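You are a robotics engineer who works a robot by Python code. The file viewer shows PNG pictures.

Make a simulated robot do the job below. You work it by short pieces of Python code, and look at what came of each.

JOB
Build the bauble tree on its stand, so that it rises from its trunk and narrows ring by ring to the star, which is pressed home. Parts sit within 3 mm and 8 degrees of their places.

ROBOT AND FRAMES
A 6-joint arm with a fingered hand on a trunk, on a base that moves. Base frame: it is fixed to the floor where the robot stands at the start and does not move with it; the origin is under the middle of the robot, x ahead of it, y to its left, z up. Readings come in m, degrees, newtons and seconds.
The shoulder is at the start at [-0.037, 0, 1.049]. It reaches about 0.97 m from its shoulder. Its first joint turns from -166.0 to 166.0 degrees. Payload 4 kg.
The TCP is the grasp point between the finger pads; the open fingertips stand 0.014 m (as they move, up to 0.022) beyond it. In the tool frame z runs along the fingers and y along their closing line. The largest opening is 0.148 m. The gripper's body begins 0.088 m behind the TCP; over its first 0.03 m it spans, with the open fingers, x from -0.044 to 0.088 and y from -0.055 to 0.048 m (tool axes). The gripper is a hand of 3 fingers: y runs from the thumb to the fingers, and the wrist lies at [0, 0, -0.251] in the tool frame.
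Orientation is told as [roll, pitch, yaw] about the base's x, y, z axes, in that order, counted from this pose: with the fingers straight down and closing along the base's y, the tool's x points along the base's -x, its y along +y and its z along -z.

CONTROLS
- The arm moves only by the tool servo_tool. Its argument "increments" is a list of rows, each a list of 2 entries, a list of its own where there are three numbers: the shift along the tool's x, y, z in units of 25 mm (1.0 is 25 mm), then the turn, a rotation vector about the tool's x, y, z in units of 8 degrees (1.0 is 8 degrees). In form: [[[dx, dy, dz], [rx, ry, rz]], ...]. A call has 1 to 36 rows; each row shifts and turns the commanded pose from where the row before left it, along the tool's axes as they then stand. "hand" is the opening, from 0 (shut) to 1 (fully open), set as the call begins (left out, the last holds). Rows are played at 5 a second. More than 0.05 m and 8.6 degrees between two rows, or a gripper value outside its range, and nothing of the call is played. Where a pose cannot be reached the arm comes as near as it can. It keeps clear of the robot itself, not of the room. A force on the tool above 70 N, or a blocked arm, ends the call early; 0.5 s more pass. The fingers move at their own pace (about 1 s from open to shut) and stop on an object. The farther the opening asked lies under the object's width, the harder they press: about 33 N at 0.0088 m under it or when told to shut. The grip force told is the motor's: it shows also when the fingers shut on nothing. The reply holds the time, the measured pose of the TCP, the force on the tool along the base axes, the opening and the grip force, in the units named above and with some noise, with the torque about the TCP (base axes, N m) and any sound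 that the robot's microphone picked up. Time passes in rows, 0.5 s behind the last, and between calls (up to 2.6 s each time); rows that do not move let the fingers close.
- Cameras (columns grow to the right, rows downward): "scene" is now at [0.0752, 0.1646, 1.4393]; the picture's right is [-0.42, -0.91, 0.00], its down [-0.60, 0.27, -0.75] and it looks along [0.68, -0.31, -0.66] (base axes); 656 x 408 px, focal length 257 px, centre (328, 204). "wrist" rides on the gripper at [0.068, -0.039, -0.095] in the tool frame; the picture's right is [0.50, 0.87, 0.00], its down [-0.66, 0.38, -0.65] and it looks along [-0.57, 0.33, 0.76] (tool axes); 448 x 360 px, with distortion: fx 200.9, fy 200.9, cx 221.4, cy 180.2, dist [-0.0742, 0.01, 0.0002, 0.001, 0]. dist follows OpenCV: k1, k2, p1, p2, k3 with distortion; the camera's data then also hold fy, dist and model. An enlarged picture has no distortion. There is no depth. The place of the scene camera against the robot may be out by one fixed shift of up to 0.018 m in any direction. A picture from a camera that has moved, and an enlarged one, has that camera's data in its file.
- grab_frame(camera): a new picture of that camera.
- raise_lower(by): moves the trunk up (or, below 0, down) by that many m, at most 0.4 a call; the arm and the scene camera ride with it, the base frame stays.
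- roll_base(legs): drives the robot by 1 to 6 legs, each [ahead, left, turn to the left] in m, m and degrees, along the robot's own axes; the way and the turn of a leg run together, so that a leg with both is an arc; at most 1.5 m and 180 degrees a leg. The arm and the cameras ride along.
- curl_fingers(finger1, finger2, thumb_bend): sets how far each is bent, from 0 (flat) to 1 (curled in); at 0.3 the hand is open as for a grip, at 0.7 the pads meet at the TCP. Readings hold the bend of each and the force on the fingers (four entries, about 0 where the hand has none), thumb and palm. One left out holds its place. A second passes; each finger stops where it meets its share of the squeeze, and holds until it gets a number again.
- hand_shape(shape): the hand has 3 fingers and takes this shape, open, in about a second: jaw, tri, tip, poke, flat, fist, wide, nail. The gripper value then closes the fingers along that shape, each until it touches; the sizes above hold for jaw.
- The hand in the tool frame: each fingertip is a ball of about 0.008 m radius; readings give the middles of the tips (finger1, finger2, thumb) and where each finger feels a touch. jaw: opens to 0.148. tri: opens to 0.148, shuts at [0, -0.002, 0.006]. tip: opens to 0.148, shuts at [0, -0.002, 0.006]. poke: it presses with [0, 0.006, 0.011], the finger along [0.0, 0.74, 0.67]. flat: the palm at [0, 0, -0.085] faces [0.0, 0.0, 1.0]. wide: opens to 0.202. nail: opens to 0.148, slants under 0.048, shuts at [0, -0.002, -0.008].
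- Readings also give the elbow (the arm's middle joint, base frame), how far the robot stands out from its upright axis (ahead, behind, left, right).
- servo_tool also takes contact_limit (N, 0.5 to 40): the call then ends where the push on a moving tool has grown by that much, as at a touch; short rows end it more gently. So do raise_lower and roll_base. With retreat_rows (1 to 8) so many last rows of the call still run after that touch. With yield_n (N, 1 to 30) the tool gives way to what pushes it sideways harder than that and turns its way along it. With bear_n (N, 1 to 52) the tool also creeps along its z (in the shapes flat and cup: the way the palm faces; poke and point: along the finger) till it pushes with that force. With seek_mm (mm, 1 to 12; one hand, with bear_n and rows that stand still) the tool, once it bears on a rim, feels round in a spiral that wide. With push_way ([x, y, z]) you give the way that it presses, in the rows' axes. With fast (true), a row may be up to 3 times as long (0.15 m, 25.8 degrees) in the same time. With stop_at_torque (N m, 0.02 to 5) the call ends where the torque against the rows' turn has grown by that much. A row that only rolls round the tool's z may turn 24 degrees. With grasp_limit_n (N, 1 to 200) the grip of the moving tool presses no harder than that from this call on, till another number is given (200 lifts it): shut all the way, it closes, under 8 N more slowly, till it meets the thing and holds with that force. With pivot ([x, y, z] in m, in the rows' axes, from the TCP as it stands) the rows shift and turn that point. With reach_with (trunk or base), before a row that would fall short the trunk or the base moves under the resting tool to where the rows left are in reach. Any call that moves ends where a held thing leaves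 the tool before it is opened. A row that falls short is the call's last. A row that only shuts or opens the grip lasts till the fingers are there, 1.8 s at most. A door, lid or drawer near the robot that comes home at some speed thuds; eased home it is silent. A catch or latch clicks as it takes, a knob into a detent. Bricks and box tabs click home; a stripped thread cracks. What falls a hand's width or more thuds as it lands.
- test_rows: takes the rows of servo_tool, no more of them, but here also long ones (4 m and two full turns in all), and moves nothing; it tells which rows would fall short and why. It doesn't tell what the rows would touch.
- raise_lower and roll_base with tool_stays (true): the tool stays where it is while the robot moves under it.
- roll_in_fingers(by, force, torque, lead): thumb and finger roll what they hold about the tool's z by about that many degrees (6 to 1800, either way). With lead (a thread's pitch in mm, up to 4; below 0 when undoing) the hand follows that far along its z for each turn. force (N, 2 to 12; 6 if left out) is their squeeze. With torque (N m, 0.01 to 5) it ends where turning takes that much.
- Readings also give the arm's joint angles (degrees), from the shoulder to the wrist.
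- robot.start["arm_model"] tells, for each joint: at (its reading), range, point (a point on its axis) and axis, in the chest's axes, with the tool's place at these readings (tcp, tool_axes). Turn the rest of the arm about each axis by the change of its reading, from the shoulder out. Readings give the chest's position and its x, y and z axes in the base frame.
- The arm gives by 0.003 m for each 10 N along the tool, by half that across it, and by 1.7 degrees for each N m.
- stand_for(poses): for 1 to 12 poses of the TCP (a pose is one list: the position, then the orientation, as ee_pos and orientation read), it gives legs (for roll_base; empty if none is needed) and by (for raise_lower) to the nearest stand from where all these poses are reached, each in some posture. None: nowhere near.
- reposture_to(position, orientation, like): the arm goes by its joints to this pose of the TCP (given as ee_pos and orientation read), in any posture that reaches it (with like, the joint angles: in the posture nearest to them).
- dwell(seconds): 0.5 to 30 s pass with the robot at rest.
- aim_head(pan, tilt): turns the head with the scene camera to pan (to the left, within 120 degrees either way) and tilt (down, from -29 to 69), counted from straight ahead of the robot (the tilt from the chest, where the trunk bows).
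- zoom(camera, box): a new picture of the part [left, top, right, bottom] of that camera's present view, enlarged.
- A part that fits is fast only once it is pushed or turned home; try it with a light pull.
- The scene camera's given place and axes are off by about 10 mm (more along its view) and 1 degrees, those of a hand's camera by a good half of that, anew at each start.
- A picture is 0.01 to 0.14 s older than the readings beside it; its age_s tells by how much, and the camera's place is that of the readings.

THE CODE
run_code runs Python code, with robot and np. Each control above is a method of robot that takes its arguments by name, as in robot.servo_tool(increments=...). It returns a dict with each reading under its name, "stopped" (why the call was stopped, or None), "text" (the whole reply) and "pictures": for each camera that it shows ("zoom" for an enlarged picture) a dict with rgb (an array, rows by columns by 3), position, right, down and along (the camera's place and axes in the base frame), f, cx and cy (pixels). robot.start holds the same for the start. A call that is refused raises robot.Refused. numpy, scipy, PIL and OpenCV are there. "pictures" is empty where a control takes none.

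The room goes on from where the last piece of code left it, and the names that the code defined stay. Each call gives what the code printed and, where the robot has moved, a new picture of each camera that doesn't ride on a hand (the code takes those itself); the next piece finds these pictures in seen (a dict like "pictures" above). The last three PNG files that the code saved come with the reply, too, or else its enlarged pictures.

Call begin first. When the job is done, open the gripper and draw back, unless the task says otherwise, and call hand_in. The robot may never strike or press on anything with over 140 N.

Request:
begin()

```text
The code runs in /workdir/runs/start0.
time_s: 0.0
ee_pos: [0.3309, -0.2267, 1.1191]
orientation: [-0.1, -0.1, -0.1]
force: [-0.1, -0.8, 0.1]
ft_torque: [-0.02, -0.02, -0.02]
opening: 0.1481
gripper_force: 0.1
shape: jaw
bend: [0.3, 0.3, 0.3]
finger forces: [0.0, 0.1, 0.1, 0.0, 0.0, 0.0]
fingertips: [[0.071, 0.0413, 0.0059], [-0.0712, 0.041, 0.0055], [0.0002, -0.0821, 0.0063]]
joint angles: [36.7, -0.9, 0.0, 96.0, 6.3, 76.6, -127.8]
elbow: [0.0547, -0.0177, 1.4133]
trunk travel left (down, up): [-0.2, 0.117]
robot x, y, heading: [0.0011, 0.0012, 0.2]
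stands out: [0.413, 0.309, 0.36, 0.318]
chest position: [-0.0665, 0.0, 1.0534]
chest axes: [[0.9839, 0.0, -0.1789], [0.0, 1.0, 0.0], [0.1789, 0.0, 0.9839]]
head pan, tilt: [-24.6, 41.3]
at 0 s; pictures: scene
```

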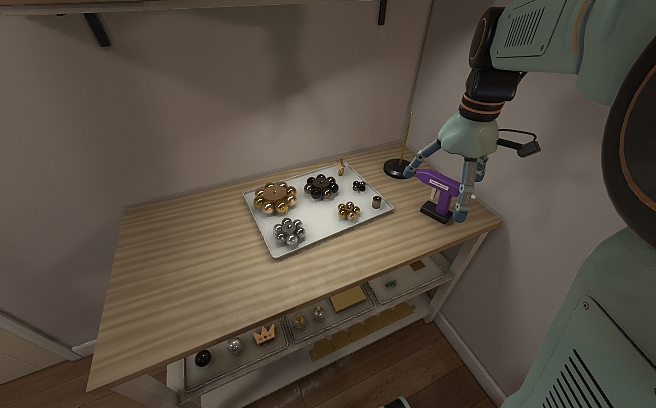

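```python
from PIL import Image
print(robot.start.keys())
print(robot.start['arm_model'])
def sv(p,name):
    Image.fromarray(p['rgb'].astype(np.uint8)).save(name)
r=robot.zoom(camera='scene',box=[235,140,405,265]); print(r['text']); sv(r['pictures']['zoom'],'a.png')
r=robot.zoom(camera='scene',box=[330,100,500,230]); sv(r['pictures']['zoom'],'b.png')
r=robot.zoom(camera='scene',box=[170,240,460,400]); sv(r['pictures']['zoom'],'c.png')
print({k:v for k,v in r['pictures']['zoom'].items() if k!='rgb'}, r['pictures']['zoom']['rgb'].shape)
```

```text
dict_keys(['stopped', 'text', 'time_s', 'ee_pos', 'orientation', 'force', 'ft_torque', 'opening', 'gripper_force', 'shape', 'bend', 'finger forces', 'fingertips', 'joint angles', 'elbow', 'trunk travel left (down, up)', 'robot x, y, heading', 'stands out', 'chest position', 'chest axes', 'head pan, tilt', 'pictures', 'arm_model'])
{'at': [36.74, -0.89, 0.0, 96.03, 6.33, 76.64, -127.76], 'range': [[-164.0, 164.0], [-84.0, 118.0], [0.0, 0.0], [2.0, 147.0], [-164.0, 164.0], [-115.0, 115.0], [-172.0, 172.0]], 'point': [[0.03, 0.0, -0.1675], [0.03, 0.0, 0.0], [0.0286, 0.001, 0.1123], [0.0558, -0.0192, 0.3749], [0.1468, -0.0872, 0.4029], [0.3344, -0.2272, 0.3819], [0.3469, -0.2272, 0.313]], 'axis': [[0.0, 0.0, -1.0], [0.5982, 0.8014, 0.0], [0.0, 0.0, 0.0], [0.5982, 0.8014, 0.0], [0.7982, -0.5958, -0.0895], [0.6024, 0.7906, 0.1098], [0.1793, 0.0, -0.9838]], 'slides': [False, False, False, False, False, False, False], 'tcp': [0.3793, -0.2272, 0.1353], 'tool_axes': [[-0.9838, 0.0, -0.1793], [0.0, 1.0, 0.0], [0.1793, 0.0, -0.9838]]}
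3.26 times; it has an f, cx and cy of its own
{'position': array([0.0752, 0.1646, 1.4393]), 'right': array([-0.4161, -0.9093,  0.    ]), 'down': array([-0.6007,  0.2749, -0.7507]), 'along': array([ 0.6826, -0.3124, -0.6606]), 'f': 580.6, 'cx': 357.4, 'cy': -53.5, 'age_s': 0.048} (408, 656, 3)
at 0 s; pictures: a.png, b.png, c.png
```

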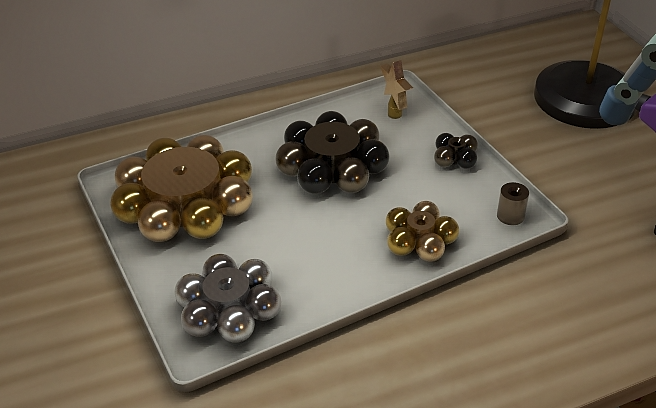

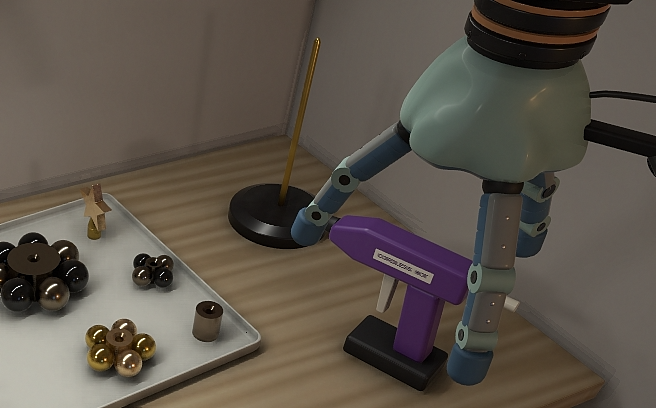

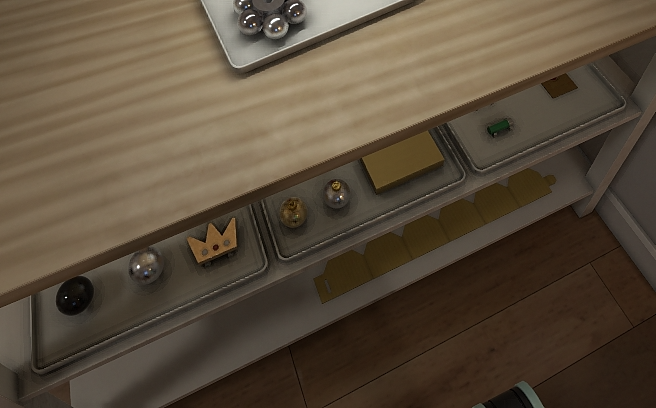

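```python
r=robot.zoom(camera='scene',box=[245,165,345,255]); sv(r['pictures']['zoom'],'a.png')
r=robot.zoom(camera='scene',box=[315,150,405,230]); sv(r['pictures']['zoom'],'b.png')
r=robot.grab_frame(camera='wrist'); print(r['pictures'].keys()); sv(r['pictures']['wrist'],'c.png')
print({k:v for k,v in r['pictures']['wrist'].items() if k!='rgb'})
print({k:v for k,v in robot.start['pictures']['scene'].items() if k!='rgb'})
```

```text
dict_keys(['wrist'])
{'position': array([ 0.2633, -0.2673,  1.2147]), 'right': array([-5.003e-01,  8.658e-01, -3.000e-04]), 'down': array([0.6553, 0.3788, 0.6534]), 'along': array([ 0.5659,  0.3267, -0.757 ]), 'f': 200.9, 'cx': 221.4, 'cy': 180.2, 'fy': 200.9, 'dist': array([-0.0742,  0.01  ,  0.0002,  0.001 ,  0.    ]), 'model': 'radial', 'age_s': 0.035}
{'position': array([0.0752, 0.1646, 1.4393]), 'right': array([-0.4161, -0.9093,  0.    ]), 'down': array([-0.6007,  0.2749, -0.7507]), 'along': array([ 0.6826, -0.3124, -0.6606]), 'f': 256.7, 'cx': 328.0, 'cy': 204.0, 'age_s': 0.048}
at 0 s; pictures: a.png, b.png, c.png
```

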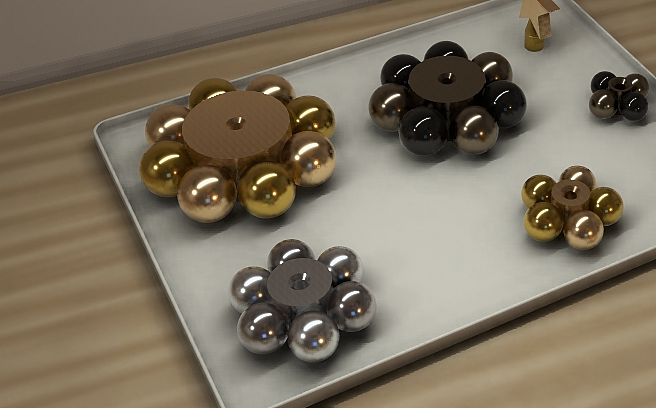

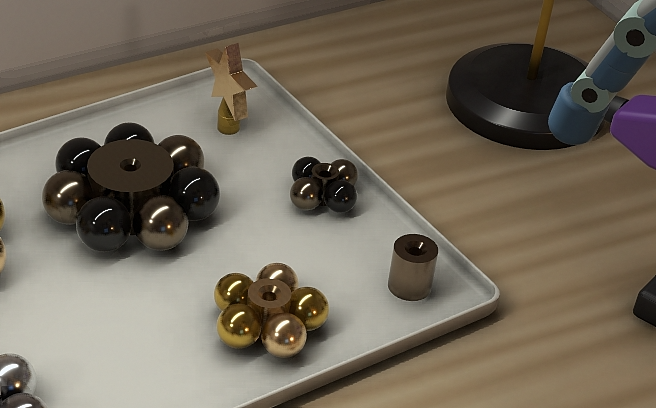

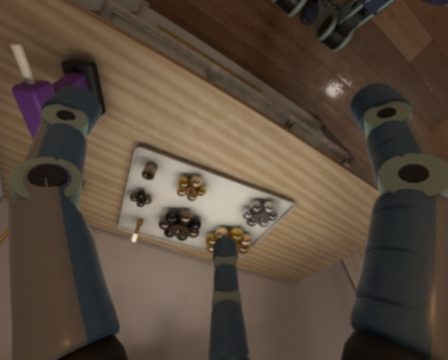

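```python
import cv2
from scipy.spatial.transform import Rotation as Rot
def ray(p,u,v):
    if 'dist' in p and p.get('dist') is not None:
        K=np.array([[p['f'],0,p['cx']],[0,p.get('fy',p['f']),p['cy']],[0,0,1]])
        x,y=cv2.undistortPoints(np.array([[[u,v]]],float),K,np.array(p['dist'],float))[0,0]
    else:
        x=(u-p['cx'])/p['f']; y=(v-p['cy'])/p['f']
    d=np.array(p['along'])+x*np.array(p['right'])+y*np.array(p['down'])
    return np.array(p['position'],float), d/np.linalg.norm(d)
def proj(p,X):
    X=np.atleast_2d(X)-np.array(p['position'])
    c=np.stack([X@np.array(p['right']),X@np.array(p['down']),X@np.array(p['along'])],1)
    x=c[:,0]/c[:,2]; y=c[:,1]/c[:,2]
    if 'dist' in p and p.get('dist') is not None:
        k1,k2,p1,p2,k3=p['dist']; r2=x*x+y*y; s=1+k1*r2+k2*r2*r2+k3*r2**3
        x,y=x*s+2*p1*x*y+p2*(r2+2*x*x), y*s+p1*(r2+2*y*y)+2*p2*x*y
    return np.stack([p['cx']+p['f']*x,p['cy']+p.get('fy',p['f'])*y],1)
def tri(rays):
    A=np.zeros((3,3));b=np.zeros(3)
    for o,d in rays:
        M=np.eye(3)-np.outer(d,d);A+=M;b+=M@o
    X=np.linalg.solve(A,b)
    return X,[float(np.linalg.norm(np.cross(X-o,d))) for o,d in rays]
def onz(p,u,v,z):
    o,d=ray(p,u,v); return o+d*(z-o[2])/d[2]
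S0=robot.start['pictures']['scene']; W0=r['pictures']['wrist']
np.set_printoptions(precision=4,suppress=True)
for n,a,b in [('trunk',(376.5,198),(150,168)),('gold5',(349,208),(191,187)),('silver',(289.5,228),(261,214)),('blk7',(321.5,182),(180,229)),('blk4',(359,184),(141,198)),('traycorner',(394,208),(137,145)),('traycorner2',(275,258),(296,203))]:
    print(n,tri([ray(S0,*a),ray(W0,*b)]))
```

```text
trunk (array([ 0.6048, -0.2693,  0.8593]), [0.02018472039643495, 0.02018472039643488])
gold5 (array([ 0.6085, -0.162 ,  0.8559]), [0.015540574961815136, 0.01554057496181524])
silver (array([0.5975, 0.0477, 0.8632]), [0.015096083422437633, 0.015096083422437545])
blk7 (array([ 0.7631, -0.1266,  0.8716]), [0.013236844080621982, 0.013236844080622163])
blk4 (array([ 0.7215, -0.2629,  0.8471]), [0.014437621676561797, 0.014437621676561634])
traycorner (array([ 0.5646, -0.3147,  0.8387]), [0.01269165749620501, 0.01269165749620508])
traycorner2 (array([0.5228, 0.1158, 0.8476]), [0.013063112738263638, 0.013063112738263669])
at 0 s; pictures: none, as the robot has not moved
```

```python
for n,a in [('front-left',(87,391)),('front-right',(503,222)),('back-left',(124,207)),('back-right',(407,141)),('stand',(399,168)),('gun',(436,211))]:
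    print(n,onz(S0,*a,0.835))
r=robot.aim_head(pan=-45,tilt=60); print(r['text']); sv(r['pictures']['scene'],'a.png')
r=robot.aim_head(pan=0,tilt=69);  sv(r['pictures']['scene'],'b.png')
r=robot.aim_head(pan=-24,tilt=35);  sv(r['pictures']['scene'],'c.png')
```

```text
front-left [0.3933 0.5357 0.835 ]
front-right [ 0.3775 -0.609   0.835 ]
back-left [0.9836 0.5378 0.835 ]
back-right [ 0.9657 -0.6723  0.835 ]
stand [ 0.7844 -0.491   0.835 ]
gun [ 0.511  -0.4454  0.835 ]
time_s: 1.2
ee_pos: [0.3309, -0.2267, 1.1191]
orientation: [-0.1, -0.1, -0.1]
force: [-0.2, -0.4, 0.6]
ft_torque: [0.01, 0.03, -0.02]
opening: 0.1481
gripper_force: 0.0
shape: jaw
bend: [0.3, 0.3, 0.3]
finger forces: [0.0, 0.0, 0.0, 0.1, 0.0, 0.1]
fingertips: [[0.071, 0.0413, 0.0059], [-0.0712, 0.041, 0.0055], [0.0002, -0.0821, 0.0063]]
joint angles: [36.7, -0.9, 0.0, 96.0, 6.3, 76.6, -127.8]
elbow: [0.0547, -0.0177, 1.4133]
trunk travel left (down, up): [-0.2, 0.117]
robot x, y, heading: [0.0011, 0.0012, 0.2]
stands out: [0.413, 0.309, 0.345, 0.318]
chest position: [-0.0665, 0.0, 1.0534]
chest axes: [[0.9839, 0.0, -0.1789], [0.0, 1.0, 0.0], [0.1789, 0.0, 0.9839]]
head pan, tilt: [-44.9, 60.0]
Traceback (most recent call last):
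  File "code4", line 4, in <module>
    r=robot.aim_head(pan=-45,tilt=60); print(r['text']); sv(r['pictures']['scene'],'a.png')
                                                            ~~~~~~~~~~~~~^^^^^^^^^
KeyError: 'scene'
at 1 s; pictures: scene
```

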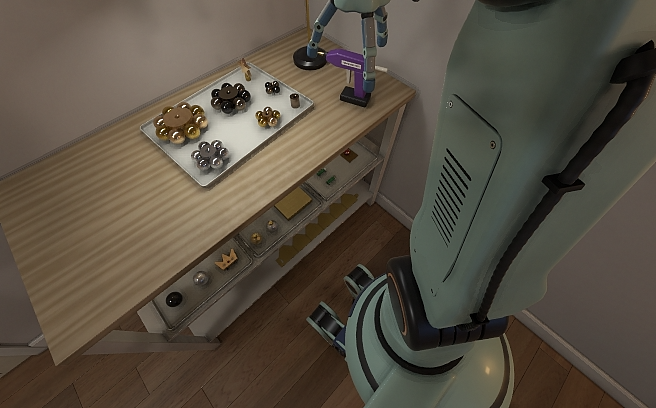

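```python
def scene():
    return robot.grab_frame(camera='scene')['pictures']['scene']
def wrist():
    return robot.grab_frame(camera='wrist')['pictures']['wrist']
S1=scene()
r=robot.aim_head(pan=0,tilt=69);  S2=scene(); sv(S2,'a.png')
r=robot.aim_head(pan=-24,tilt=5);  S3=scene(); sv(S3,'b.png')
r=robot.aim_head(pan=-30,tilt=38);  S4=scene()
print({k:v for k,v in S2.items() if k!='rgb'})
```

```text
{'position': array([0.0442, 0.2101, 1.3962]), 'right': array([ 0.0016, -1.    ,  0.    ]), 'down': array([-0.9318, -0.0014, -0.3631]), 'along': array([ 0.3631,  0.0006, -0.9318]), 'f': 256.7, 'cx': 328.0, 'cy': 204.0, 'age_s': 0.051}
at 6 s; pictures: scene, a.png, b.png
```

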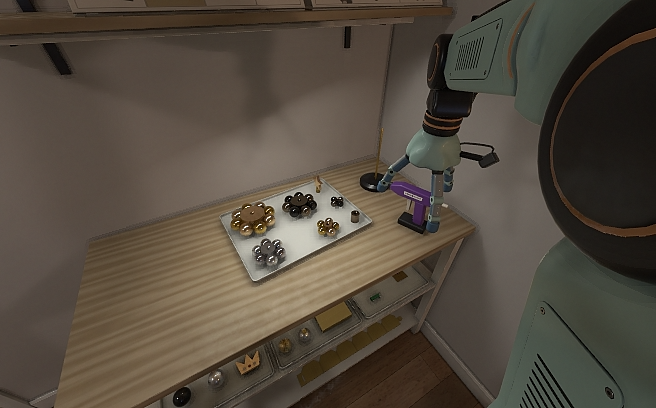

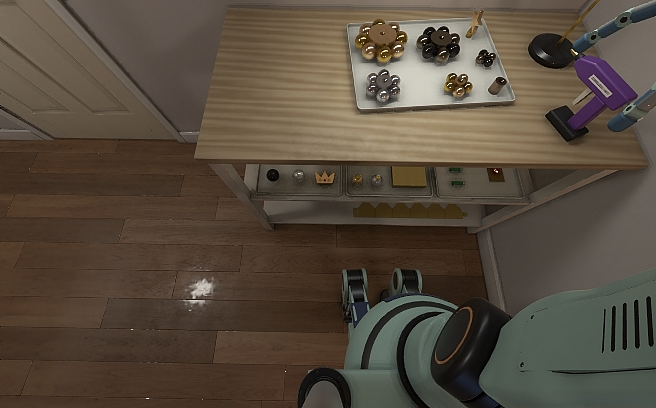

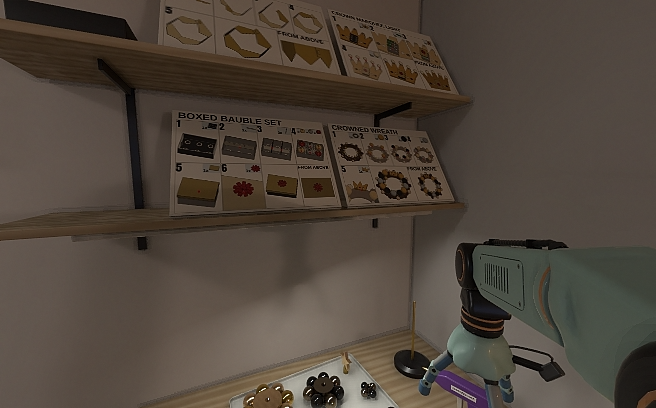

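```python
r=robot.aim_head(pan=-15,tilt=-15);  S5=scene(); sv(S5,'a.png')
r=robot.zoom(camera='scene',box=[170,50,520,270]); sv(r['pictures']['zoom'],'b.png')
r=robot.aim_head(pan=45,tilt=5);  S6=scene(); sv(S6,'c.png')
r=robot.aim_head(pan=-30,tilt=38)
```

```text
at 11 s; pictures: scene, a.png, b.png, c.png
```

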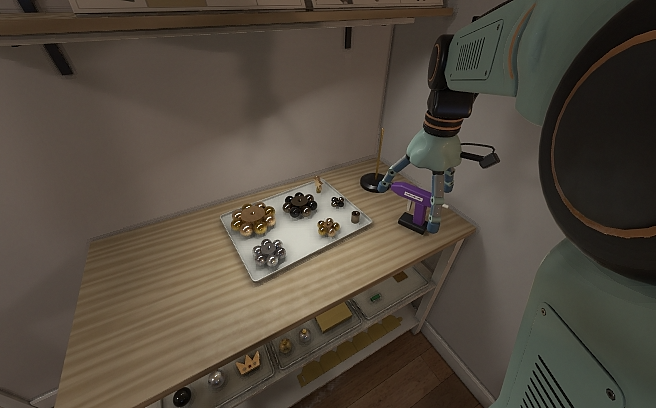

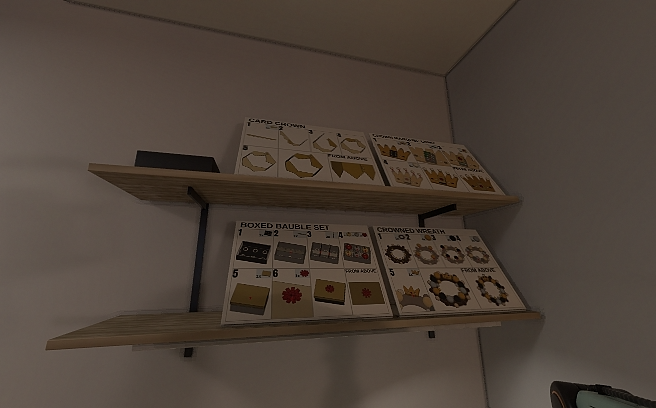

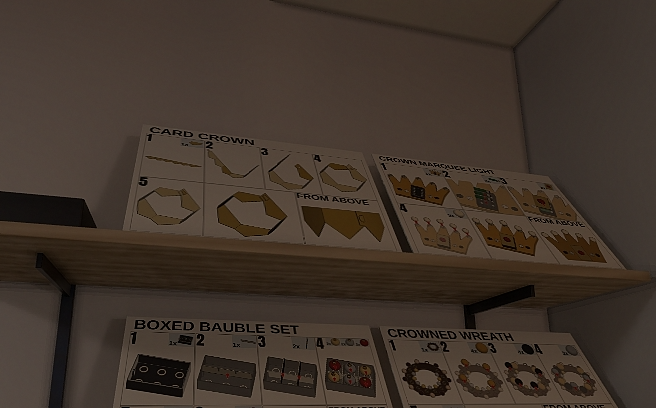

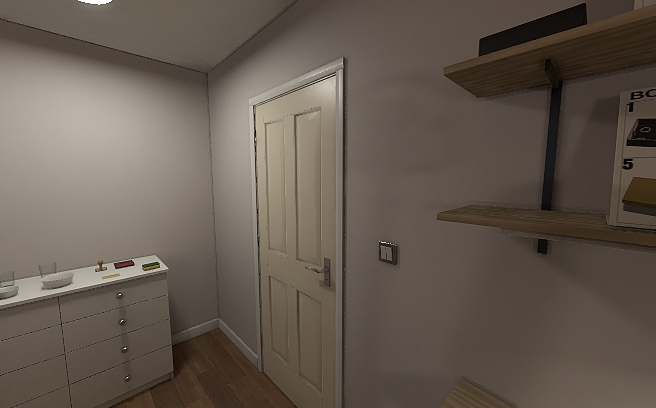

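```python
print('wheel',onz(S2,355,270,0.1),onz(S2,405,270,0.1))
print('leg feet',onz(S2,270,230,0.0),onz(S2,472,232,0.0),'wall base',onz(S2,478,240,0),onz(S2,487,290,0), 'back wall',onz(S2,100,140,0))
print('table edge',onz(S2,195,157,0.835),onz(S2,645,167,0.835),onz(S2,228,6,0.835))
def onx(p,u,v,x):
    o,d=ray(p,u,v); return o+d*(x-o[0])/d[0]
def ony(p,u,v,y):
    o,d=ray(p,u,v); return o+d*(y-o[1])/d[1]
print('rod top',onx(S0,411.5,112,0.784))
b=onx(S5,125,314,0.98); print('shelf back left',b,'front',ony(S5,47,341,b[1]),ony(S5,47,349,b[1]))
print('bracket',onx(S5,188,357,0.98),onx(S5,431,339,0.98))
for x in (0.72,0.76,0.8): print(onx(S5,541,318,x), onx(S3,465,208,x))
print(robot.start['ee_pos'],robot.start['orientation'])
for o in ([0,0,0],[0,-30,0],[0,-45,0]):
    try:
        r=robot.stand_for(poses=[[0.784,-0.49,1.08]+o,[0.784,-0.49,0.9]+o,[0.76,0.03,0.86]+o,[0.6,-0.27,0.86]+o]); print(r['text'])
    except Exception as e: print(e)
```

```text
wheel [0.2006 0.0774 0.1   ] [ 0.201  -0.1689  0.1   ]
leg feet [0.431  0.5365 0.    ] [ 0.4213 -0.5955  0.    ] wall base [ 0.3757 -0.6195  0.    ] [ 0.113  -0.6107  0.    ] back wall [1.03   1.6858 0.    ]
table edge [0.3898 0.5467 0.835 ] [ 0.3629 -0.5774  0.835 ] [0.9752 0.547  0.835 ]
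rod top [ 0.784  -0.4923  1.0753]
shelf back left [0.98   0.5308 1.4455] front [0.6955 0.5308 1.4411] [0.7006 0.5308 1.4271]
bracket [0.98   0.3552 1.325 ] [ 0.98   -0.4448  1.3247]
[ 0.72   -0.6457  1.4268] [ 0.72   -0.6521  1.4223]
[ 0.76   -0.6977  1.4186] [ 0.76   -0.7036  1.4163]
[ 0.8    -0.7498  1.4103] [ 0.8    -0.7551  1.4104]
[0.3309, -0.2267, 1.1191] [-0.1, -0.1, -0.1]
legs: [[0.225, -0.3, 0.0]]
by: 0.1
legs: [[0.225, -0.15, 0.0]]
by: 0.1
legs: [[0.225, -0.075, 0.0]]
by: 0.1
at 11 s; pictures: scene
```

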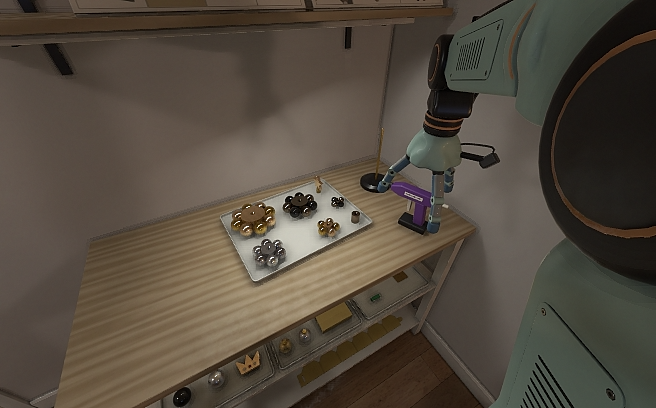

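```python
def show(r,keys=('stopped','ee_pos','orientation','force','ft_torque','opening','gripper_force','finger forces','joint angles','elbow')):
    print({k:r.get(k) for k in keys})
    for l in r['text'].split('\n'):
        if any(w in l.lower() for w in ('sound','short','click','thud','heard')): print('  >>',l)
def shoulder(r):
    return np.array(r['chest position'])+0.03*np.array(r['chest axes'][0])
robot.aim_head(pan=-25,tilt=15)
A1=scene()
r=robot.raise_lower(by=0.11); print(r['text']); print(shoulder(r))
A2=scene(); sv(A2,'a.png')
r=robot.raise_lower(by=-0.27,tool_stays=True); print(r['text']); print(shoulder(r))
A3=scene(); sv(A3,'b.png')
```

```text
time_s: 14.2
ee_pos: [0.3296, -0.2275, 1.228]
orientation: [0.0, -0.2, -0.1]
force: [0.7, -0.4, 0.5]
ft_torque: [0.01, -0.02, 0.0]
opening: 0.1481
gripper_force: 0.0
shape: jaw
bend: [0.3, 0.3, 0.3]
finger forces: [0.0, 0.0, 0.0, 0.1, 0.1, 0.1]
fingertips: [[0.071, 0.0413, 0.0059], [-0.0712, 0.041, 0.0055], [0.0002, -0.0821, 0.0063]]
joint angles: [36.0, 0.4, 0.0, 101.0, 3.0, 74.8, -126.7]
elbow: [0.0538, -0.024, 1.5347]
trunk travel left (down, up): [-0.31, 0.007]
robot x, y, heading: [0.0012, 0.0012, 0.2]
stands out: [0.412, 0.26, 0.366, 0.318]
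chest position: [-0.0405, 0.0007, 1.1653]
chest axes: [[0.9967, 0.0, -0.0809], [0.0, 1.0, 0.0], [0.0809, 0.0, 0.9967]]
head pan, tilt: [-25.0, 15.0]
[-0.0106  0.0007  1.1629]
time_s: 17.5
ee_pos: [0.3306, -0.2269, 1.2297]
orientation: [0.2, -0.3, 0.1]
force: [0.3, -0.2, 1.3]
ft_torque: [0.01, 0.02, 0.0]
opening: 0.1481
gripper_force: 0.0
shape: jaw
bend: [0.3, 0.3, 0.3]
finger forces: [0.1, 0.1, 0.0, 0.0, 0.0, 0.0]
fingertips: [[0.071, 0.0413, 0.0059], [-0.0712, 0.041, 0.0055], [0.0002, -0.0821, 0.0063]]
joint angles: [41.6, 2.3, 0.0, 60.2, 8.4, 108.4, -128.3]
elbow: [0.0771, -0.0333, 1.3339]
out of reach, approached as far as the arm can: row 1
trunk travel left (down, up): [-0.128, 0.189]
robot x, y, heading: [0.0011, 0.0012, 0.2]
stands out: [0.413, 0.317, 0.366, 0.318]
chest position: [-0.0655, 0.0003, 0.985]
chest axes: [[0.9789, 0.0, -0.2042], [0.0, 1.0, 0.0], [0.2042, 0.0, 0.9789]]
head pan, tilt: [-25.0, 15.0]
[-0.0361  0.0003  0.9789]
at 18 s; pictures: scene, a.png, b.png
```

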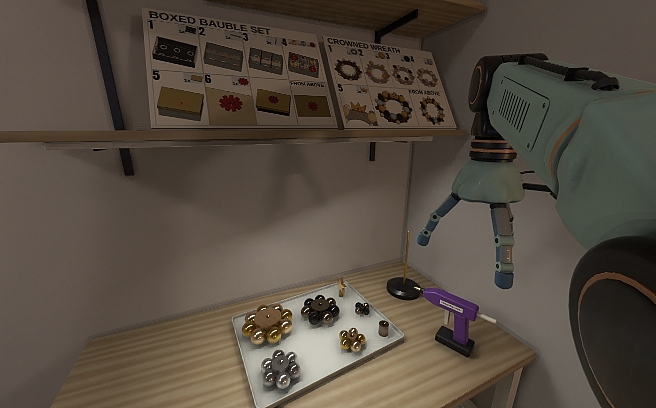

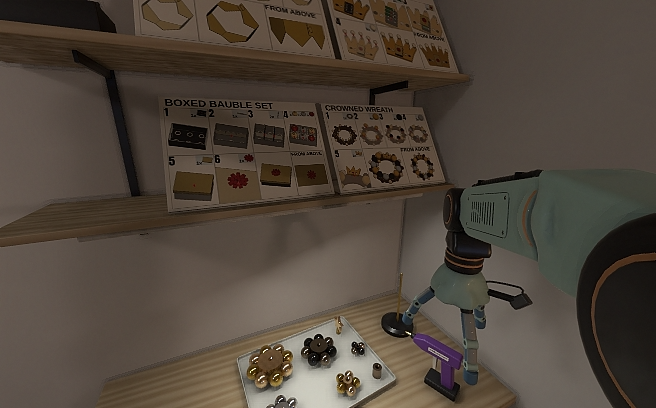

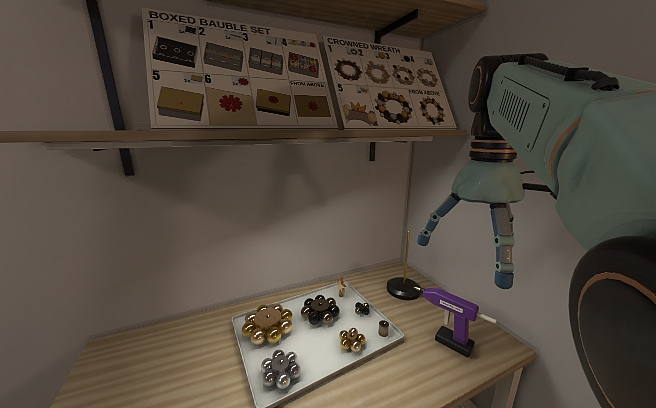

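```python
print(A2['position'],A3['position'],A3['along'])
for n,a,b in [('card bl',(167,212),(151,128)),('card tl',(159,96),(141,8)),('bracket r bottom',(371,216),(372,161)),('rodtop',(400.5,272),(408,230)),('trunk',(377.5,366),(384.5,323)),('bigring',(268,356),(267,314))]:
    print(n,tri([ray(A2,*a),ray(A3,*b)]))
r=robot.zoom(camera='scene',box=[330,100,490,200]); Z1=r['pictures']['zoom']; sv(Z1,'a.png')
r=robot.zoom(camera='scene',box=[350,215,490,305]); Z2=r['pictures']['zoom']; sv(Z2,'b.png')
r=robot.zoom(camera='scene',box=[310,265,410,355]); Z3=r['pictures']['zoom']; sv(Z3,'c.png')
```

```text
[0.0808 0.1569 1.6077] [0.1001 0.1569 1.4239] [ 0.875  -0.4087 -0.2593]
card bl (array([0.7487, 0.253 , 1.4379]), [0.00012583101193170863, 0.00012583101193170773])
card tl (array([0.9003, 0.2524, 1.7047]), [0.0028539178571493793, 0.002853917857149542])
bracket r bottom (array([ 0.768 , -0.3146,  1.3462]), [0.007757088165628835, 0.007757088165628745])
rodtop (array([ 0.788 , -0.4921,  1.0828]), [0.0009146427917600732, 0.0009146427917599234])
trunk (array([ 0.6342, -0.2844,  0.8634]), [0.0007461660575907548, 0.0007461660575907369])
bigring (array([0.8311, 0.0365, 0.8618]), [0.0019185429148227222, 0.0019185429148227764])
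at 18 s; pictures: a.png, b.png, c.png
```

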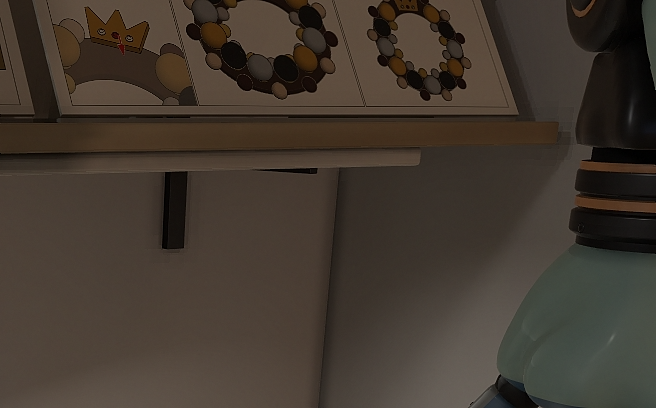

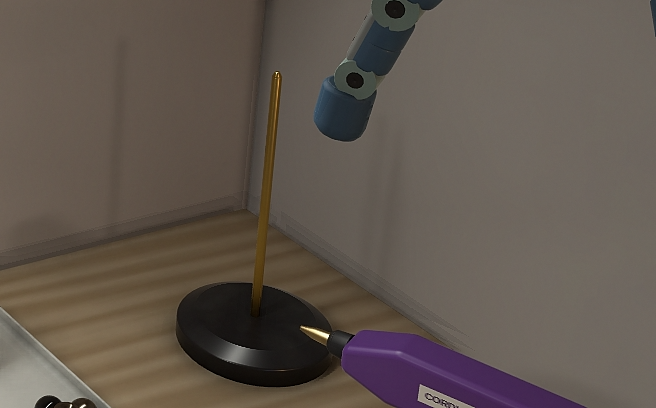

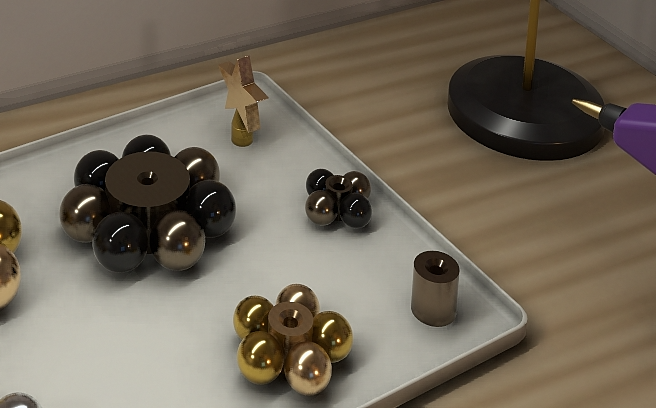

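```python
R0=np.diag([-1.,1,-1])
def o2R(o): return Rot.from_euler('xyz',o,degrees=True).as_matrix()@R0
def R2o(R): return Rot.from_matrix(R@R0.T).as_euler('xyz',degrees=True)
LAST={}
def upd(r):
    LAST.clear(); LAST.update(r); return r
def cur(): return np.array(LAST['ee_pos']),o2R(LAST['orientation'])
def rows_to(p0,Ra,p1,Rb,step=0.02,astep=5.0,n=None):
    rv=Rot.from_matrix(Ra.T@Rb).as_rotvec()
    if n is None:
        n=int(max(1,np.ceil(np.linalg.norm(p1-p0)/step),np.ceil(np.degrees(np.linalg.norm(rv))/astep)))
    rows=[];R=Ra.copy();dR=Rot.from_rotvec(rv/n).as_matrix()
    for i in range(n):
        d=R.T@(p1-p0)/n
        rows.append([(d/0.025).tolist(),(np.degrees(rv/n)/8).tolist()])
        R=R@dR
    return rows
ZERO=[[0,0,0],[0,0,0]]
def goto(p=None,R=None,step=0.02,astep=5.0,test=True,**kw):
    p0,Ra=cur()
    p1=p0 if p is None else np.array(p,float)
    Rb=Ra if R is None else (o2R(R) if np.ndim(R)==1 else R)
    rows=rows_to(p0,Ra,p1,Rb,step,astep)
    for i in range(0,len(rows),36):
        r=upd(robot.servo_tool(increments=rows[i:i+36],**kw))
        if r['stopped'] or 'out of reach' in r['text']:
            print('STOP',r['stopped'],[l for l in r['text'].split('\n') if 'reach' in l]); break
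    return r
def test(p,R,p0=None,Ra=None):
    if p0 is None: p0,Ra=cur()
    Rb=o2R(R) if np.ndim(R)==1 else R
    return robot.test_rows(increments=rows_to(p0,Ra,np.array(p,float),Rb,n=12))['text']
r=upd(robot.raise_lower(by=0.07,tool_stays=True)); show(r)
r=goto([0.33,-0.05,1.12],[0,0,0]); print(r['text'])
r=upd(robot.roll_base(legs=[[0.10,-0.2,0]])); print(r['text'])
robot.aim_head(pan=-30,tilt=69); B1=scene(); sv(B1,'a.png')
```

```text
{'stopped': None, 'ee_pos': [0.3306, -0.2277, 1.2291], 'orientation': [0.2, -0.2, 0.1], 'force': [0.8, -0.4, -0.1], 'ft_torque': [0.02, 0.01, 0.04], 'opening': 0.1481, 'gripper_force': 0.1, 'finger forces': [0.0, 0.0, 0.0, 0.1, 0.0, 0.0], 'joint angles': [38.7, -0.2, 0.0, 76.4, 6.7, 95.6, -127.6], 'elbow': [0.0571, -0.0227, 1.407]}
time_s: 21.9
ee_pos: [0.3278, -0.0492, 1.1207]
orientation: [-0.2, -0.1, 0.0]
force: [-0.2, -0.8, 0.6]
ft_torque: [0.03, -0.01, -0.01]
opening: 0.1481
gripper_force: 0.0
shape: jaw
bend: [0.3, 0.3, 0.3]
finger forces: [0.1, 0.0, 0.0, 0.0, 0.0, 0.0]
fingertips: [[0.071, 0.0413, 0.0059], [-0.0712, 0.041, 0.0055], [0.0002, -0.0821, 0.0063]]
joint angles: [9.2, -12.3, 0.0, 106.5, 1.5, 75.5, -99.4]
elbow: [-0.0131, 0.0062, 1.4174]
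joints allow a turn about the tool's z of: [270.0, -70.0]
trunk travel left (down, up): [-0.198, 0.119]
robot x, y, heading: [0.0011, 0.0012, 0.2]
stands out: [0.411, 0.31, 0.366, 0.26]
chest position: [-0.0667, 0.0006, 1.0504]
chest axes: [[0.9836, 0.0, -0.1803], [0.0, 1.0, 0.0], [0.1803, 0.0, 0.9836]]
head pan, tilt: [-25.0, 15.0]
time_s: 24.3
ee_pos: [0.4252, -0.2495, 1.1207]
orientation: [-0.1, -0.2, 0.1]
force: [-0.8, 0.4, -0.4]
ft_torque: [0.0, -0.02, -0.02]
opening: 0.1481
gripper_force: 0.0
shape: jaw
bend: [0.3, 0.3, 0.3]
finger forces: [0.0, 0.0, 0.0, 0.0, 0.1, 0.1]
fingertips: [[0.071, 0.0413, 0.0059], [-0.0712, 0.041, 0.0055], [0.0002, -0.0821, 0.0063]]
joint angles: [9.3, -12.3, 0.0, 106.4, 1.7, 75.6, -99.6]
elbow: [0.0846, -0.1934, 1.4183]
trunk travel left (down, up): [-0.196, 0.121]
robot x, y, heading: [0.1, -0.1996, 0.1]
stands out: [0.41, 0.31, 0.367, 0.26]
chest position: [0.0302, -0.1992, 1.0497]
chest axes: [[0.9837, 0.0015, -0.1799], [-0.0017, 1.0, -0.0007], [0.1799, 0.001, 0.9837]]
head pan, tilt: [-25.0, 15.0]
at 26 s; pictures: scene, a.png
```

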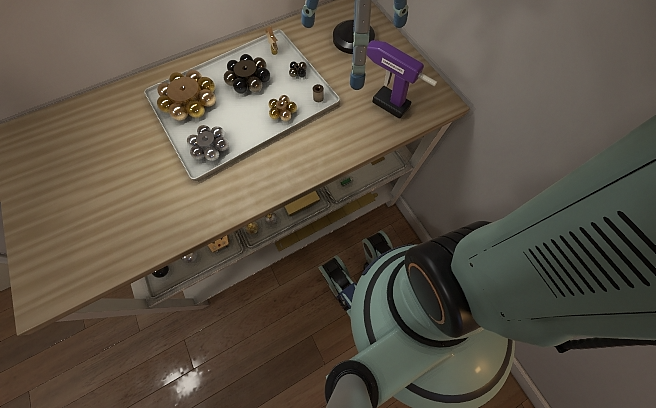

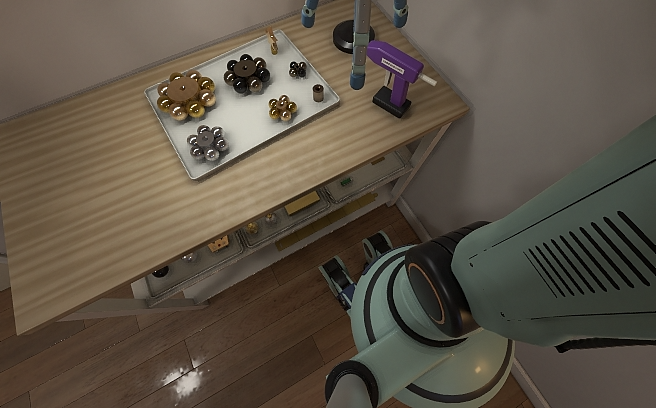

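```python
print('wheel',onz(B1,328,262,0.1),onz(B1,375,237,0.1),onz(B1,328,262,0.05))
print('feet',onz(B1,205,305,0),onz(B1,395,205,0))
r=upd(robot.roll_base(legs=[[0.08,-0.02,0]])); print(r['text'])
robot.aim_head(pan=-50,tilt=69); B2=scene(); sv(B2,'a.png')
sv(robot.zoom(camera='scene',box=[230,170,470,340])['pictures']['zoom'],'b.png')
robot.aim_head(pan=-32,tilt=30)
```

```text
wheel [ 0.3019 -0.1208  0.1   ] [ 0.2917 -0.3937  0.1   ] [ 0.3084 -0.1245  0.05  ]
feet [0.438  0.5169 0.    ] [ 0.4048 -0.6287  0.    ]
time_s: 27.4
ee_pos: [0.5074, -0.2689, 1.1207]
orientation: [-0.1, -0.1, 0.1]
force: [0.7, 0.1, -0.9]
ft_torque: [0.02, -0.01, 0.03]
opening: 0.1481
gripper_force: 0.0
shape: jaw
bend: [0.3, 0.3, 0.3]
finger forces: [0.0, 0.1, 0.0, 0.1, 0.0, 0.0]
fingertips: [[0.071, 0.0413, 0.0059], [-0.0712, 0.041, 0.0055], [0.0002, -0.0821, 0.0063]]
joint angles: [9.3, -12.3, 0.0, 106.4, 1.6, 75.6, -99.5]
elbow: [0.1664, -0.2119, 1.421]
trunk travel left (down, up): [-0.196, 0.121]
robot x, y, heading: [0.18, -0.2183, -0.1]
stands out: [0.411, 0.309, 0.345, 0.26]
chest position: [0.1133, -0.2193, 1.0499]
chest axes: [[0.9835, 0.0017, -0.1807], [-0.0017, 1.0, 0.0001], [0.1807, 0.0002, 0.9835]]
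head pan, tilt: [-29.9, 68.7]
at 30 s; pictures: scene, a.png, b.png
```

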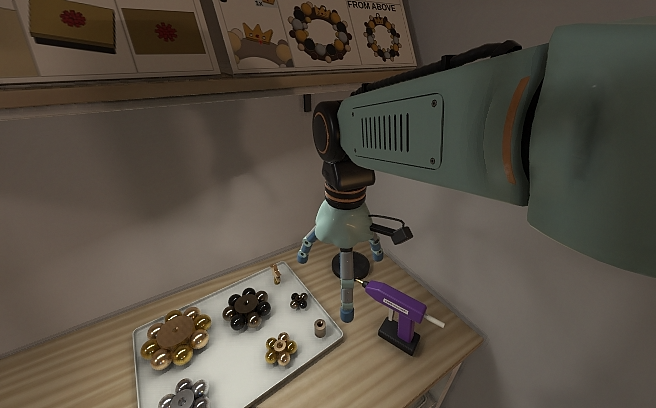

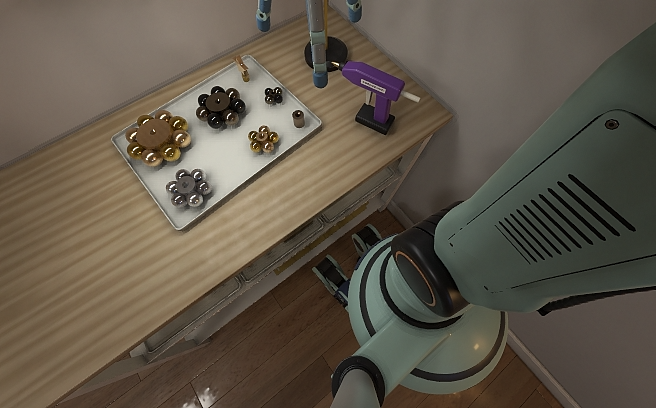

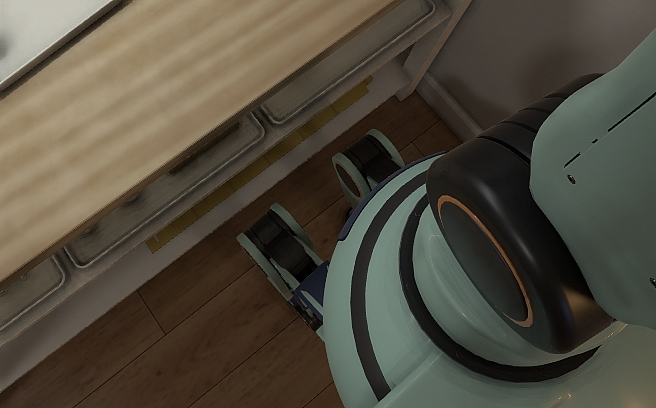

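```python
VIEWS={}
def snap(name):
    r=robot.grab_frame(camera='wrist'); p=r['pictures']['wrist']; VIEWS[name]=p; return p
def up(p,s=2):
    return cv2.resize(p['rgb'].astype(np.uint8),None,fx=s,fy=s,interpolation=cv2.INTER_CUBIC)
def svu(p,name,s=2): Image.fromarray(up(p,s)).save(name)
r=goto([0.55,-0.18,1.05],[0,0,-30]); 
r=goto([0.62,-0.18,0.98],[0,0,-30]); show(r)
svu(snap('v1'),'a.png')
z=robot.zoom(camera='wrist',box=[112,90,336,270])['pictures']['zoom']; sv(z,'b.png'); print({k:v for k,v in z.items() if k!='rgb'},z['rgb'].shape)
print({k:v for k,v in VIEWS['v1'].items() if k!='rgb'})
```

```text
{'stopped': None, 'ee_pos': [0.6187, -0.1808, 0.9795], 'orientation': [-0.2, -0.2, -30.3], 'force': [0.5, -0.7, -0.1], 'ft_torque': [-0.02, -0.01, 0.01], 'opening': 0.1481, 'gripper_force': 0.1, 'finger forces': [0.1, 0.2, 0.1, 0.1, 0.1, 0.1], 'joint angles': [-5.1, 9.9, 0.0, 102.0, -1.4, 57.7, -53.8], 'elbow': [0.3083, -0.2118, 1.3841]}
{'position': array([ 0.5401, -0.1813,  1.0737]), 'right': array([ 0.005 ,  1.    , -0.0031]), 'down': array([ 0.7554, -0.0018,  0.6553]), 'along': array([ 0.6553, -0.0057, -0.7554]), 'f': 384.7, 'cx': 219.0, 'cy': 179.7, 'age_s': 0.053} (358, 448, 3)
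{'position': array([ 0.5401, -0.1813,  1.0737]), 'right': array([ 0.005 ,  1.    , -0.0031]), 'down': array([ 0.7554, -0.0018,  0.6553]), 'along': array([ 0.6553, -0.0057, -0.7554]), 'f': 200.9, 'cx': 221.4, 'cy': 180.2, 'fy': 200.9, 'dist': array([-0.0742,  0.01  ,  0.0002,  0.001 ,  0.    ]), 'model': 'radial', 'age_s': 0.053}
at 33 s; pictures: scene, a.png, b.png
```

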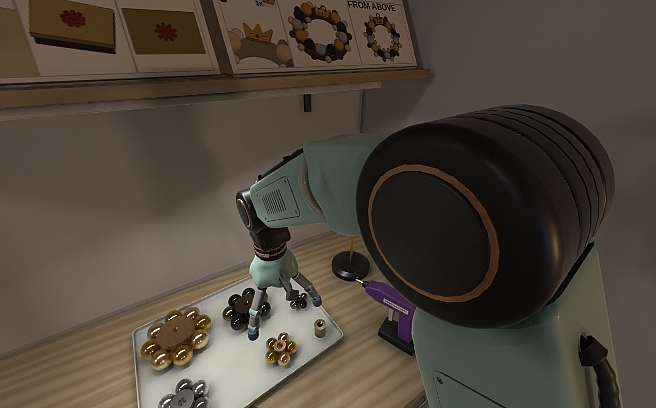

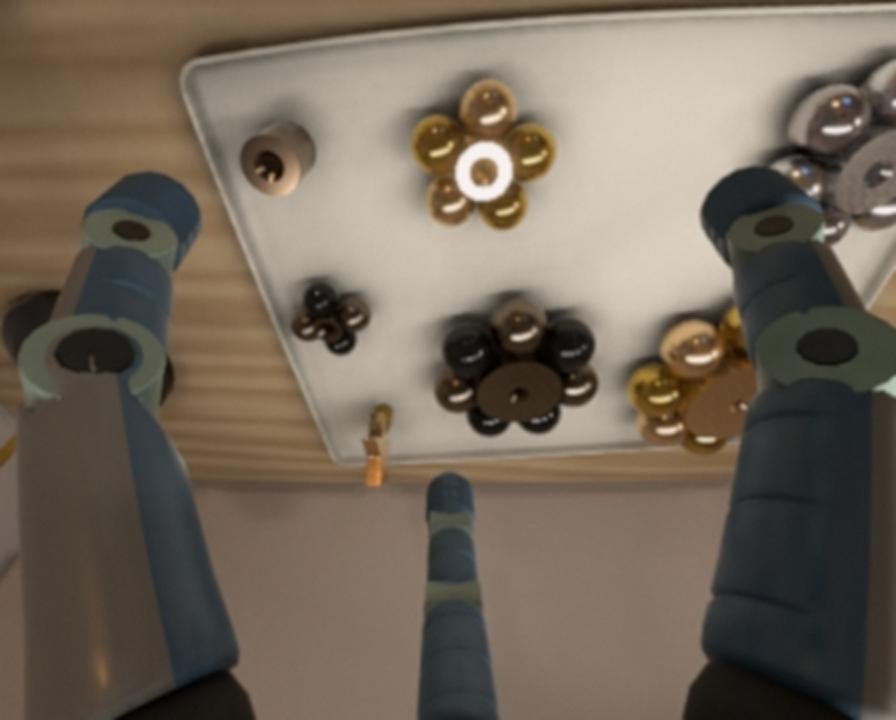

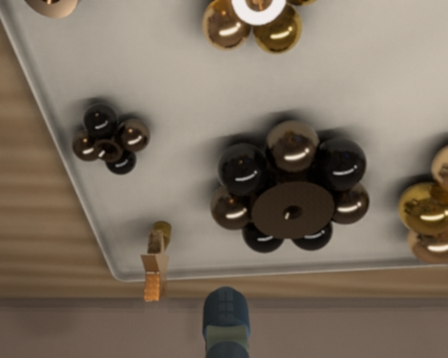

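```python
import time; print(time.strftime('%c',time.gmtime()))
v=VIEWS['v1']
P={'trunk':onz(v,268/2,165/2,0.868),'r5':onz(v,484/2,171/2,0.862),'r4':onz(v,328/2,327/2,0.852),'r7':onz(v,518/2,393/2,0.87),'r8':onz(v,742/2,406/2,0.875),'r6':onz(v,880/2,177/2,0.866),'star':onz(v,380/2,420/2,0.845)}
for k in P: print(k,P[k])
SZ={'trunk':0.035,'r5':0.05,'r4':0.035,'r7':0.075,'r8':0.09,'r6':0.06,'star':0.06}
def zoom_at(cam,p,X,half):
    uv=proj(p,X)[0]; depth=(np.array(X)-p['position'])@p['along']
    H,W=p['rgb'].shape[:2]
    if depth<0.02 or not(8<uv[0]<W-8 and 8<uv[1]<H-8): return None
    h=max(half/depth*p['f'],H/12); w=h*W/H
    box=[max(0,uv[0]-w),max(0,uv[1]-h),min(W,uv[0]+w),min(H,uv[1]+h)]
    return robot.zoom(camera=cam,box=[int(round(b)) for b in box])['pictures']['zoom']
CROPS={}
def collect(name):
    p=snap(name)
    for k in P:
        z=zoom_at('wrist',p,P[k],SZ[k])
        if z is not None: CROPS[(name,k)]=z
def mosaic(ims,name,cols=3,size=(448,360),labels=None):
    rows=(len(ims)+cols-1)//cols
    M=np.zeros((rows*size[1],cols*size[0],3),np.uint8)
    for i,im in enumerate(ims):
        im=np.ascontiguousarray(im.astype(np.uint8))[:size[1],:size[0]].copy()
        if labels: cv2.putText(im,str(labels[i]),(5,18),cv2.FONT_HERSHEY_SIMPLEX,0.6,(0,255,0),1)
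        y,x=(i//cols)*size[1],(i%cols)*size[0]
        M[y:y+im.shape[0],x:x+im.shape[1]]=im
    Image.fromarray(M).save(name)
collect('v1')
for name,p,o in [('v2',[0.66,-0.02,0.98],[0,0,-50]),('v3',[0.72,-0.06,0.98],[0,0,-120]),('v4',[0.70,-0.16,0.99],[0,0,-200]),('v5',[0.70,-0.16,0.99],[0,0,50]),('v6',[0.76,-0.12,0.99],[0,-15,0])]:
    if name=='v5': goto([0.70,-0.16,0.99],[0,0,-75],astep=8)
    r=goto(p,o,astep=8); show(r,('stopped','ee_pos','orientation','elbow')); robot.dwell(seconds=0.5); collect(name)
mosaic([VIEWS[k]['rgb'] for k in VIEWS],'a.png',labels=list(VIEWS))
print(list(CROPS)); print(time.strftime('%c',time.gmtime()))
```

```text
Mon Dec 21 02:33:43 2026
trunk [ 0.592  -0.2677  0.868 ]
r5 [ 0.5982 -0.1617  0.862 ]
r4 [ 0.7019 -0.2617  0.852 ]
r7 [ 0.7482 -0.1286  0.87  ]
r8 [0.7587 0.0434 0.875 ]
r6 [0.5935 0.0465 0.866 ]
star [ 0.8069 -0.238   0.845 ]
{'stopped': None, 'ee_pos': [0.6591, -0.0192, 0.9815], 'orientation': [0.2, 0.3, -50.0], 'elbow': [0.3556, -0.153, 1.3455]}
{'stopped': None, 'ee_pos': [0.7203, -0.0602, 0.9808], 'orientation': [-0.3, 0.0, -120.1], 'elbow': [0.3991, -0.1604, 1.3141]}
{'stopped': None, 'ee_pos': [0.6987, -0.1597, 0.9898], 'orientation': [-0.1, 0.4, 160.3], 'elbow': [0.3699, -0.2015, 1.345]}
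{'stopped': None, 'ee_pos': [0.699, -0.1604, 0.9892], 'orientation': [0.3, 0.3, 50.3], 'elbow': [0.3694, -0.1987, 1.3437]}
{'stopped': None, 'ee_pos': [0.7591, -0.1183, 0.9913], 'orientation': [0.0, -15.5, -0.4], 'elbow': [0.3697, -0.1858, 1.3441]}
[('v1', 'trunk'), ('v1', 'r5'), ('v1', 'r4'), ('v1', 'r7'), ('v1', 'r8'), ('v1', 'star'), ('v2', 'trunk'), ('v2', 'r5'), ('v2', 'r4'), ('v2', 'r7'), ('v2', 'r8'), ('v2', 'star'), ('v3', 'trunk'), ('v3', 'r5'), ('v3', 'r4'), ('v3', 'r7'), ('v3', 'star'), ('v4', 'trunk'), ('v4', 'r5'), ('v4', 'r4'), ('v4', 'r7'), ('v4', 'r6'), ('v5', 'r5'), ('v5', 'r7'), ('v5', 'r8'), ('v5', 'r6'), ('v5', 'star'), ('v6', 'r7'), ('v6', 'r8'), ('v6', 'star')]
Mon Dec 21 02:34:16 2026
at 52 s; pictures: scene, a.png
```

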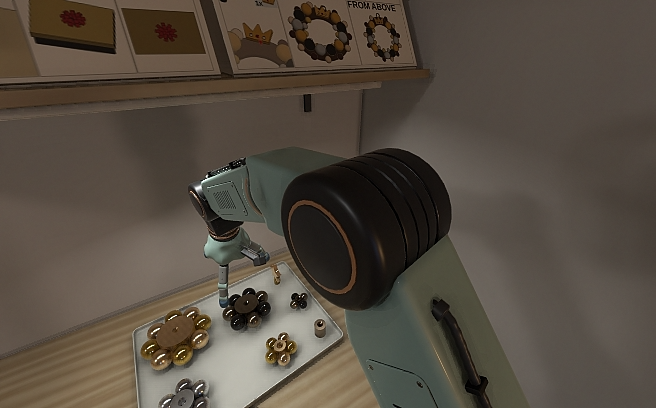

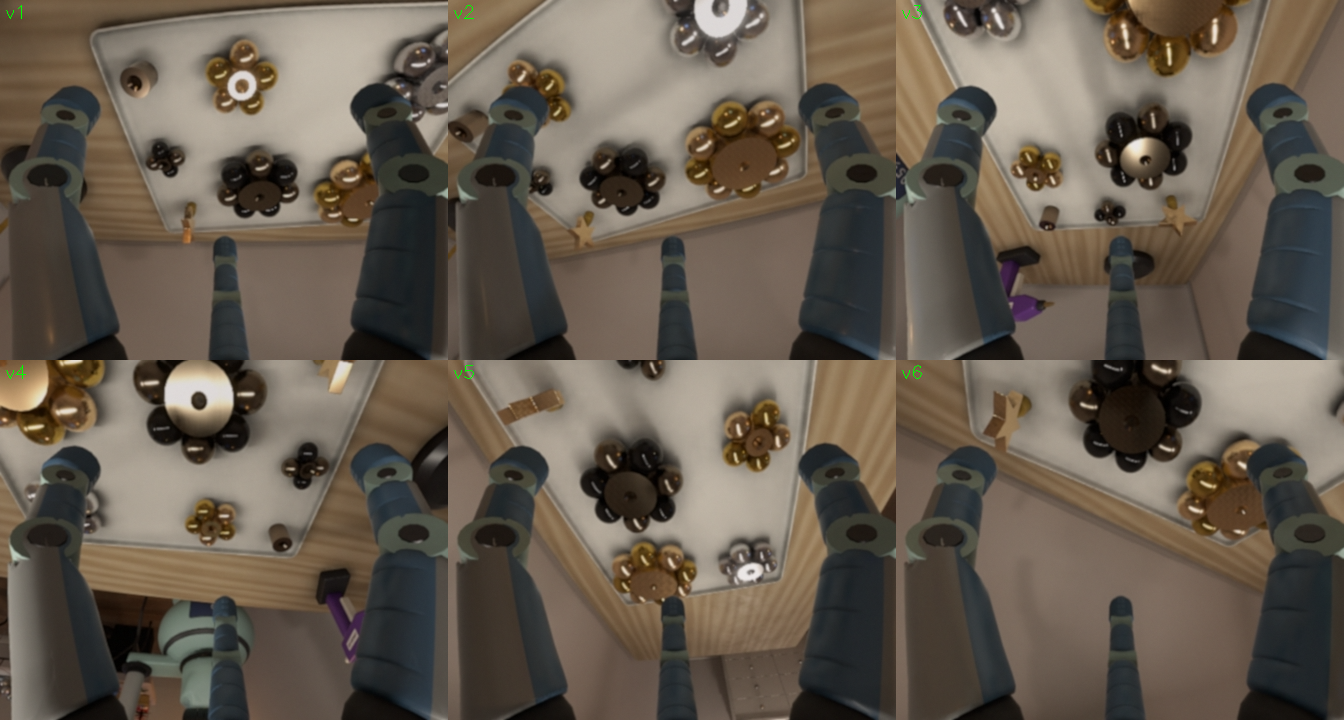

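```python
K1=[k for k in CROPS if k[1] in('r7',)]+[k for k in CROPS if k[1] in('trunk',)][:3]
K2=[k for k in CROPS if k[1] in('r5',)]+[k for k in CROPS if k[1] in('r8',)]
K3=[k for k in CROPS if k[1] in('r4',)]+[('v4','trunk'),('v5','r6')]+[('v3','star'),('v5','star'),('v6','star')]
for K,n in ((K1,'a.png'),(K2,'b.png'),(K3,'c.png')):
    mosaic([CROPS[k]['rgb'] for k in K],n,labels=K); print([(k,CROPS[k]['rgb'].shape[:2]) for k in K])
```

```text
[(('v1', 'r7'), (358, 448)), (('v2', 'r7'), (358, 448)), (('v3', 'r7'), (358, 448)), (('v4', 'r7'), (358, 448)), (('v5', 'r7'), (358, 448)), (('v6', 'r7'), (358, 448)), (('v1', 'trunk'), (358, 448)), (('v2', 'trunk'), (358, 448)), (('v3', 'trunk'), (358, 448))]
[(('v1', 'r5'), (358, 448)), (('v2', 'r5'), (358, 448)), (('v3', 'r5'), (358, 448)), (('v4', 'r5'), (358, 448)), (('v5', 'r5'), (358, 448)), (('v1', 'r8'), (358, 448)), (('v2', 'r8'), (358, 448)), (('v5', 'r8'), (358, 448)), (('v6', 'r8'), (358, 448))]
[(('v1', 'r4'), (358, 448)), (('v2', 'r4'), (358, 448)), (('v3', 'r4'), (358, 448)), (('v4', 'r4'), (358, 448)), (('v4', 'trunk'), (358, 448)), (('v5', 'r6'), (358, 448)), (('v3', 'star'), (358, 448)), (('v5', 'star'), (358, 448)), (('v6', 'star'), (358, 448))]
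at 52 s; pictures: a.png, b.png, c.png
```

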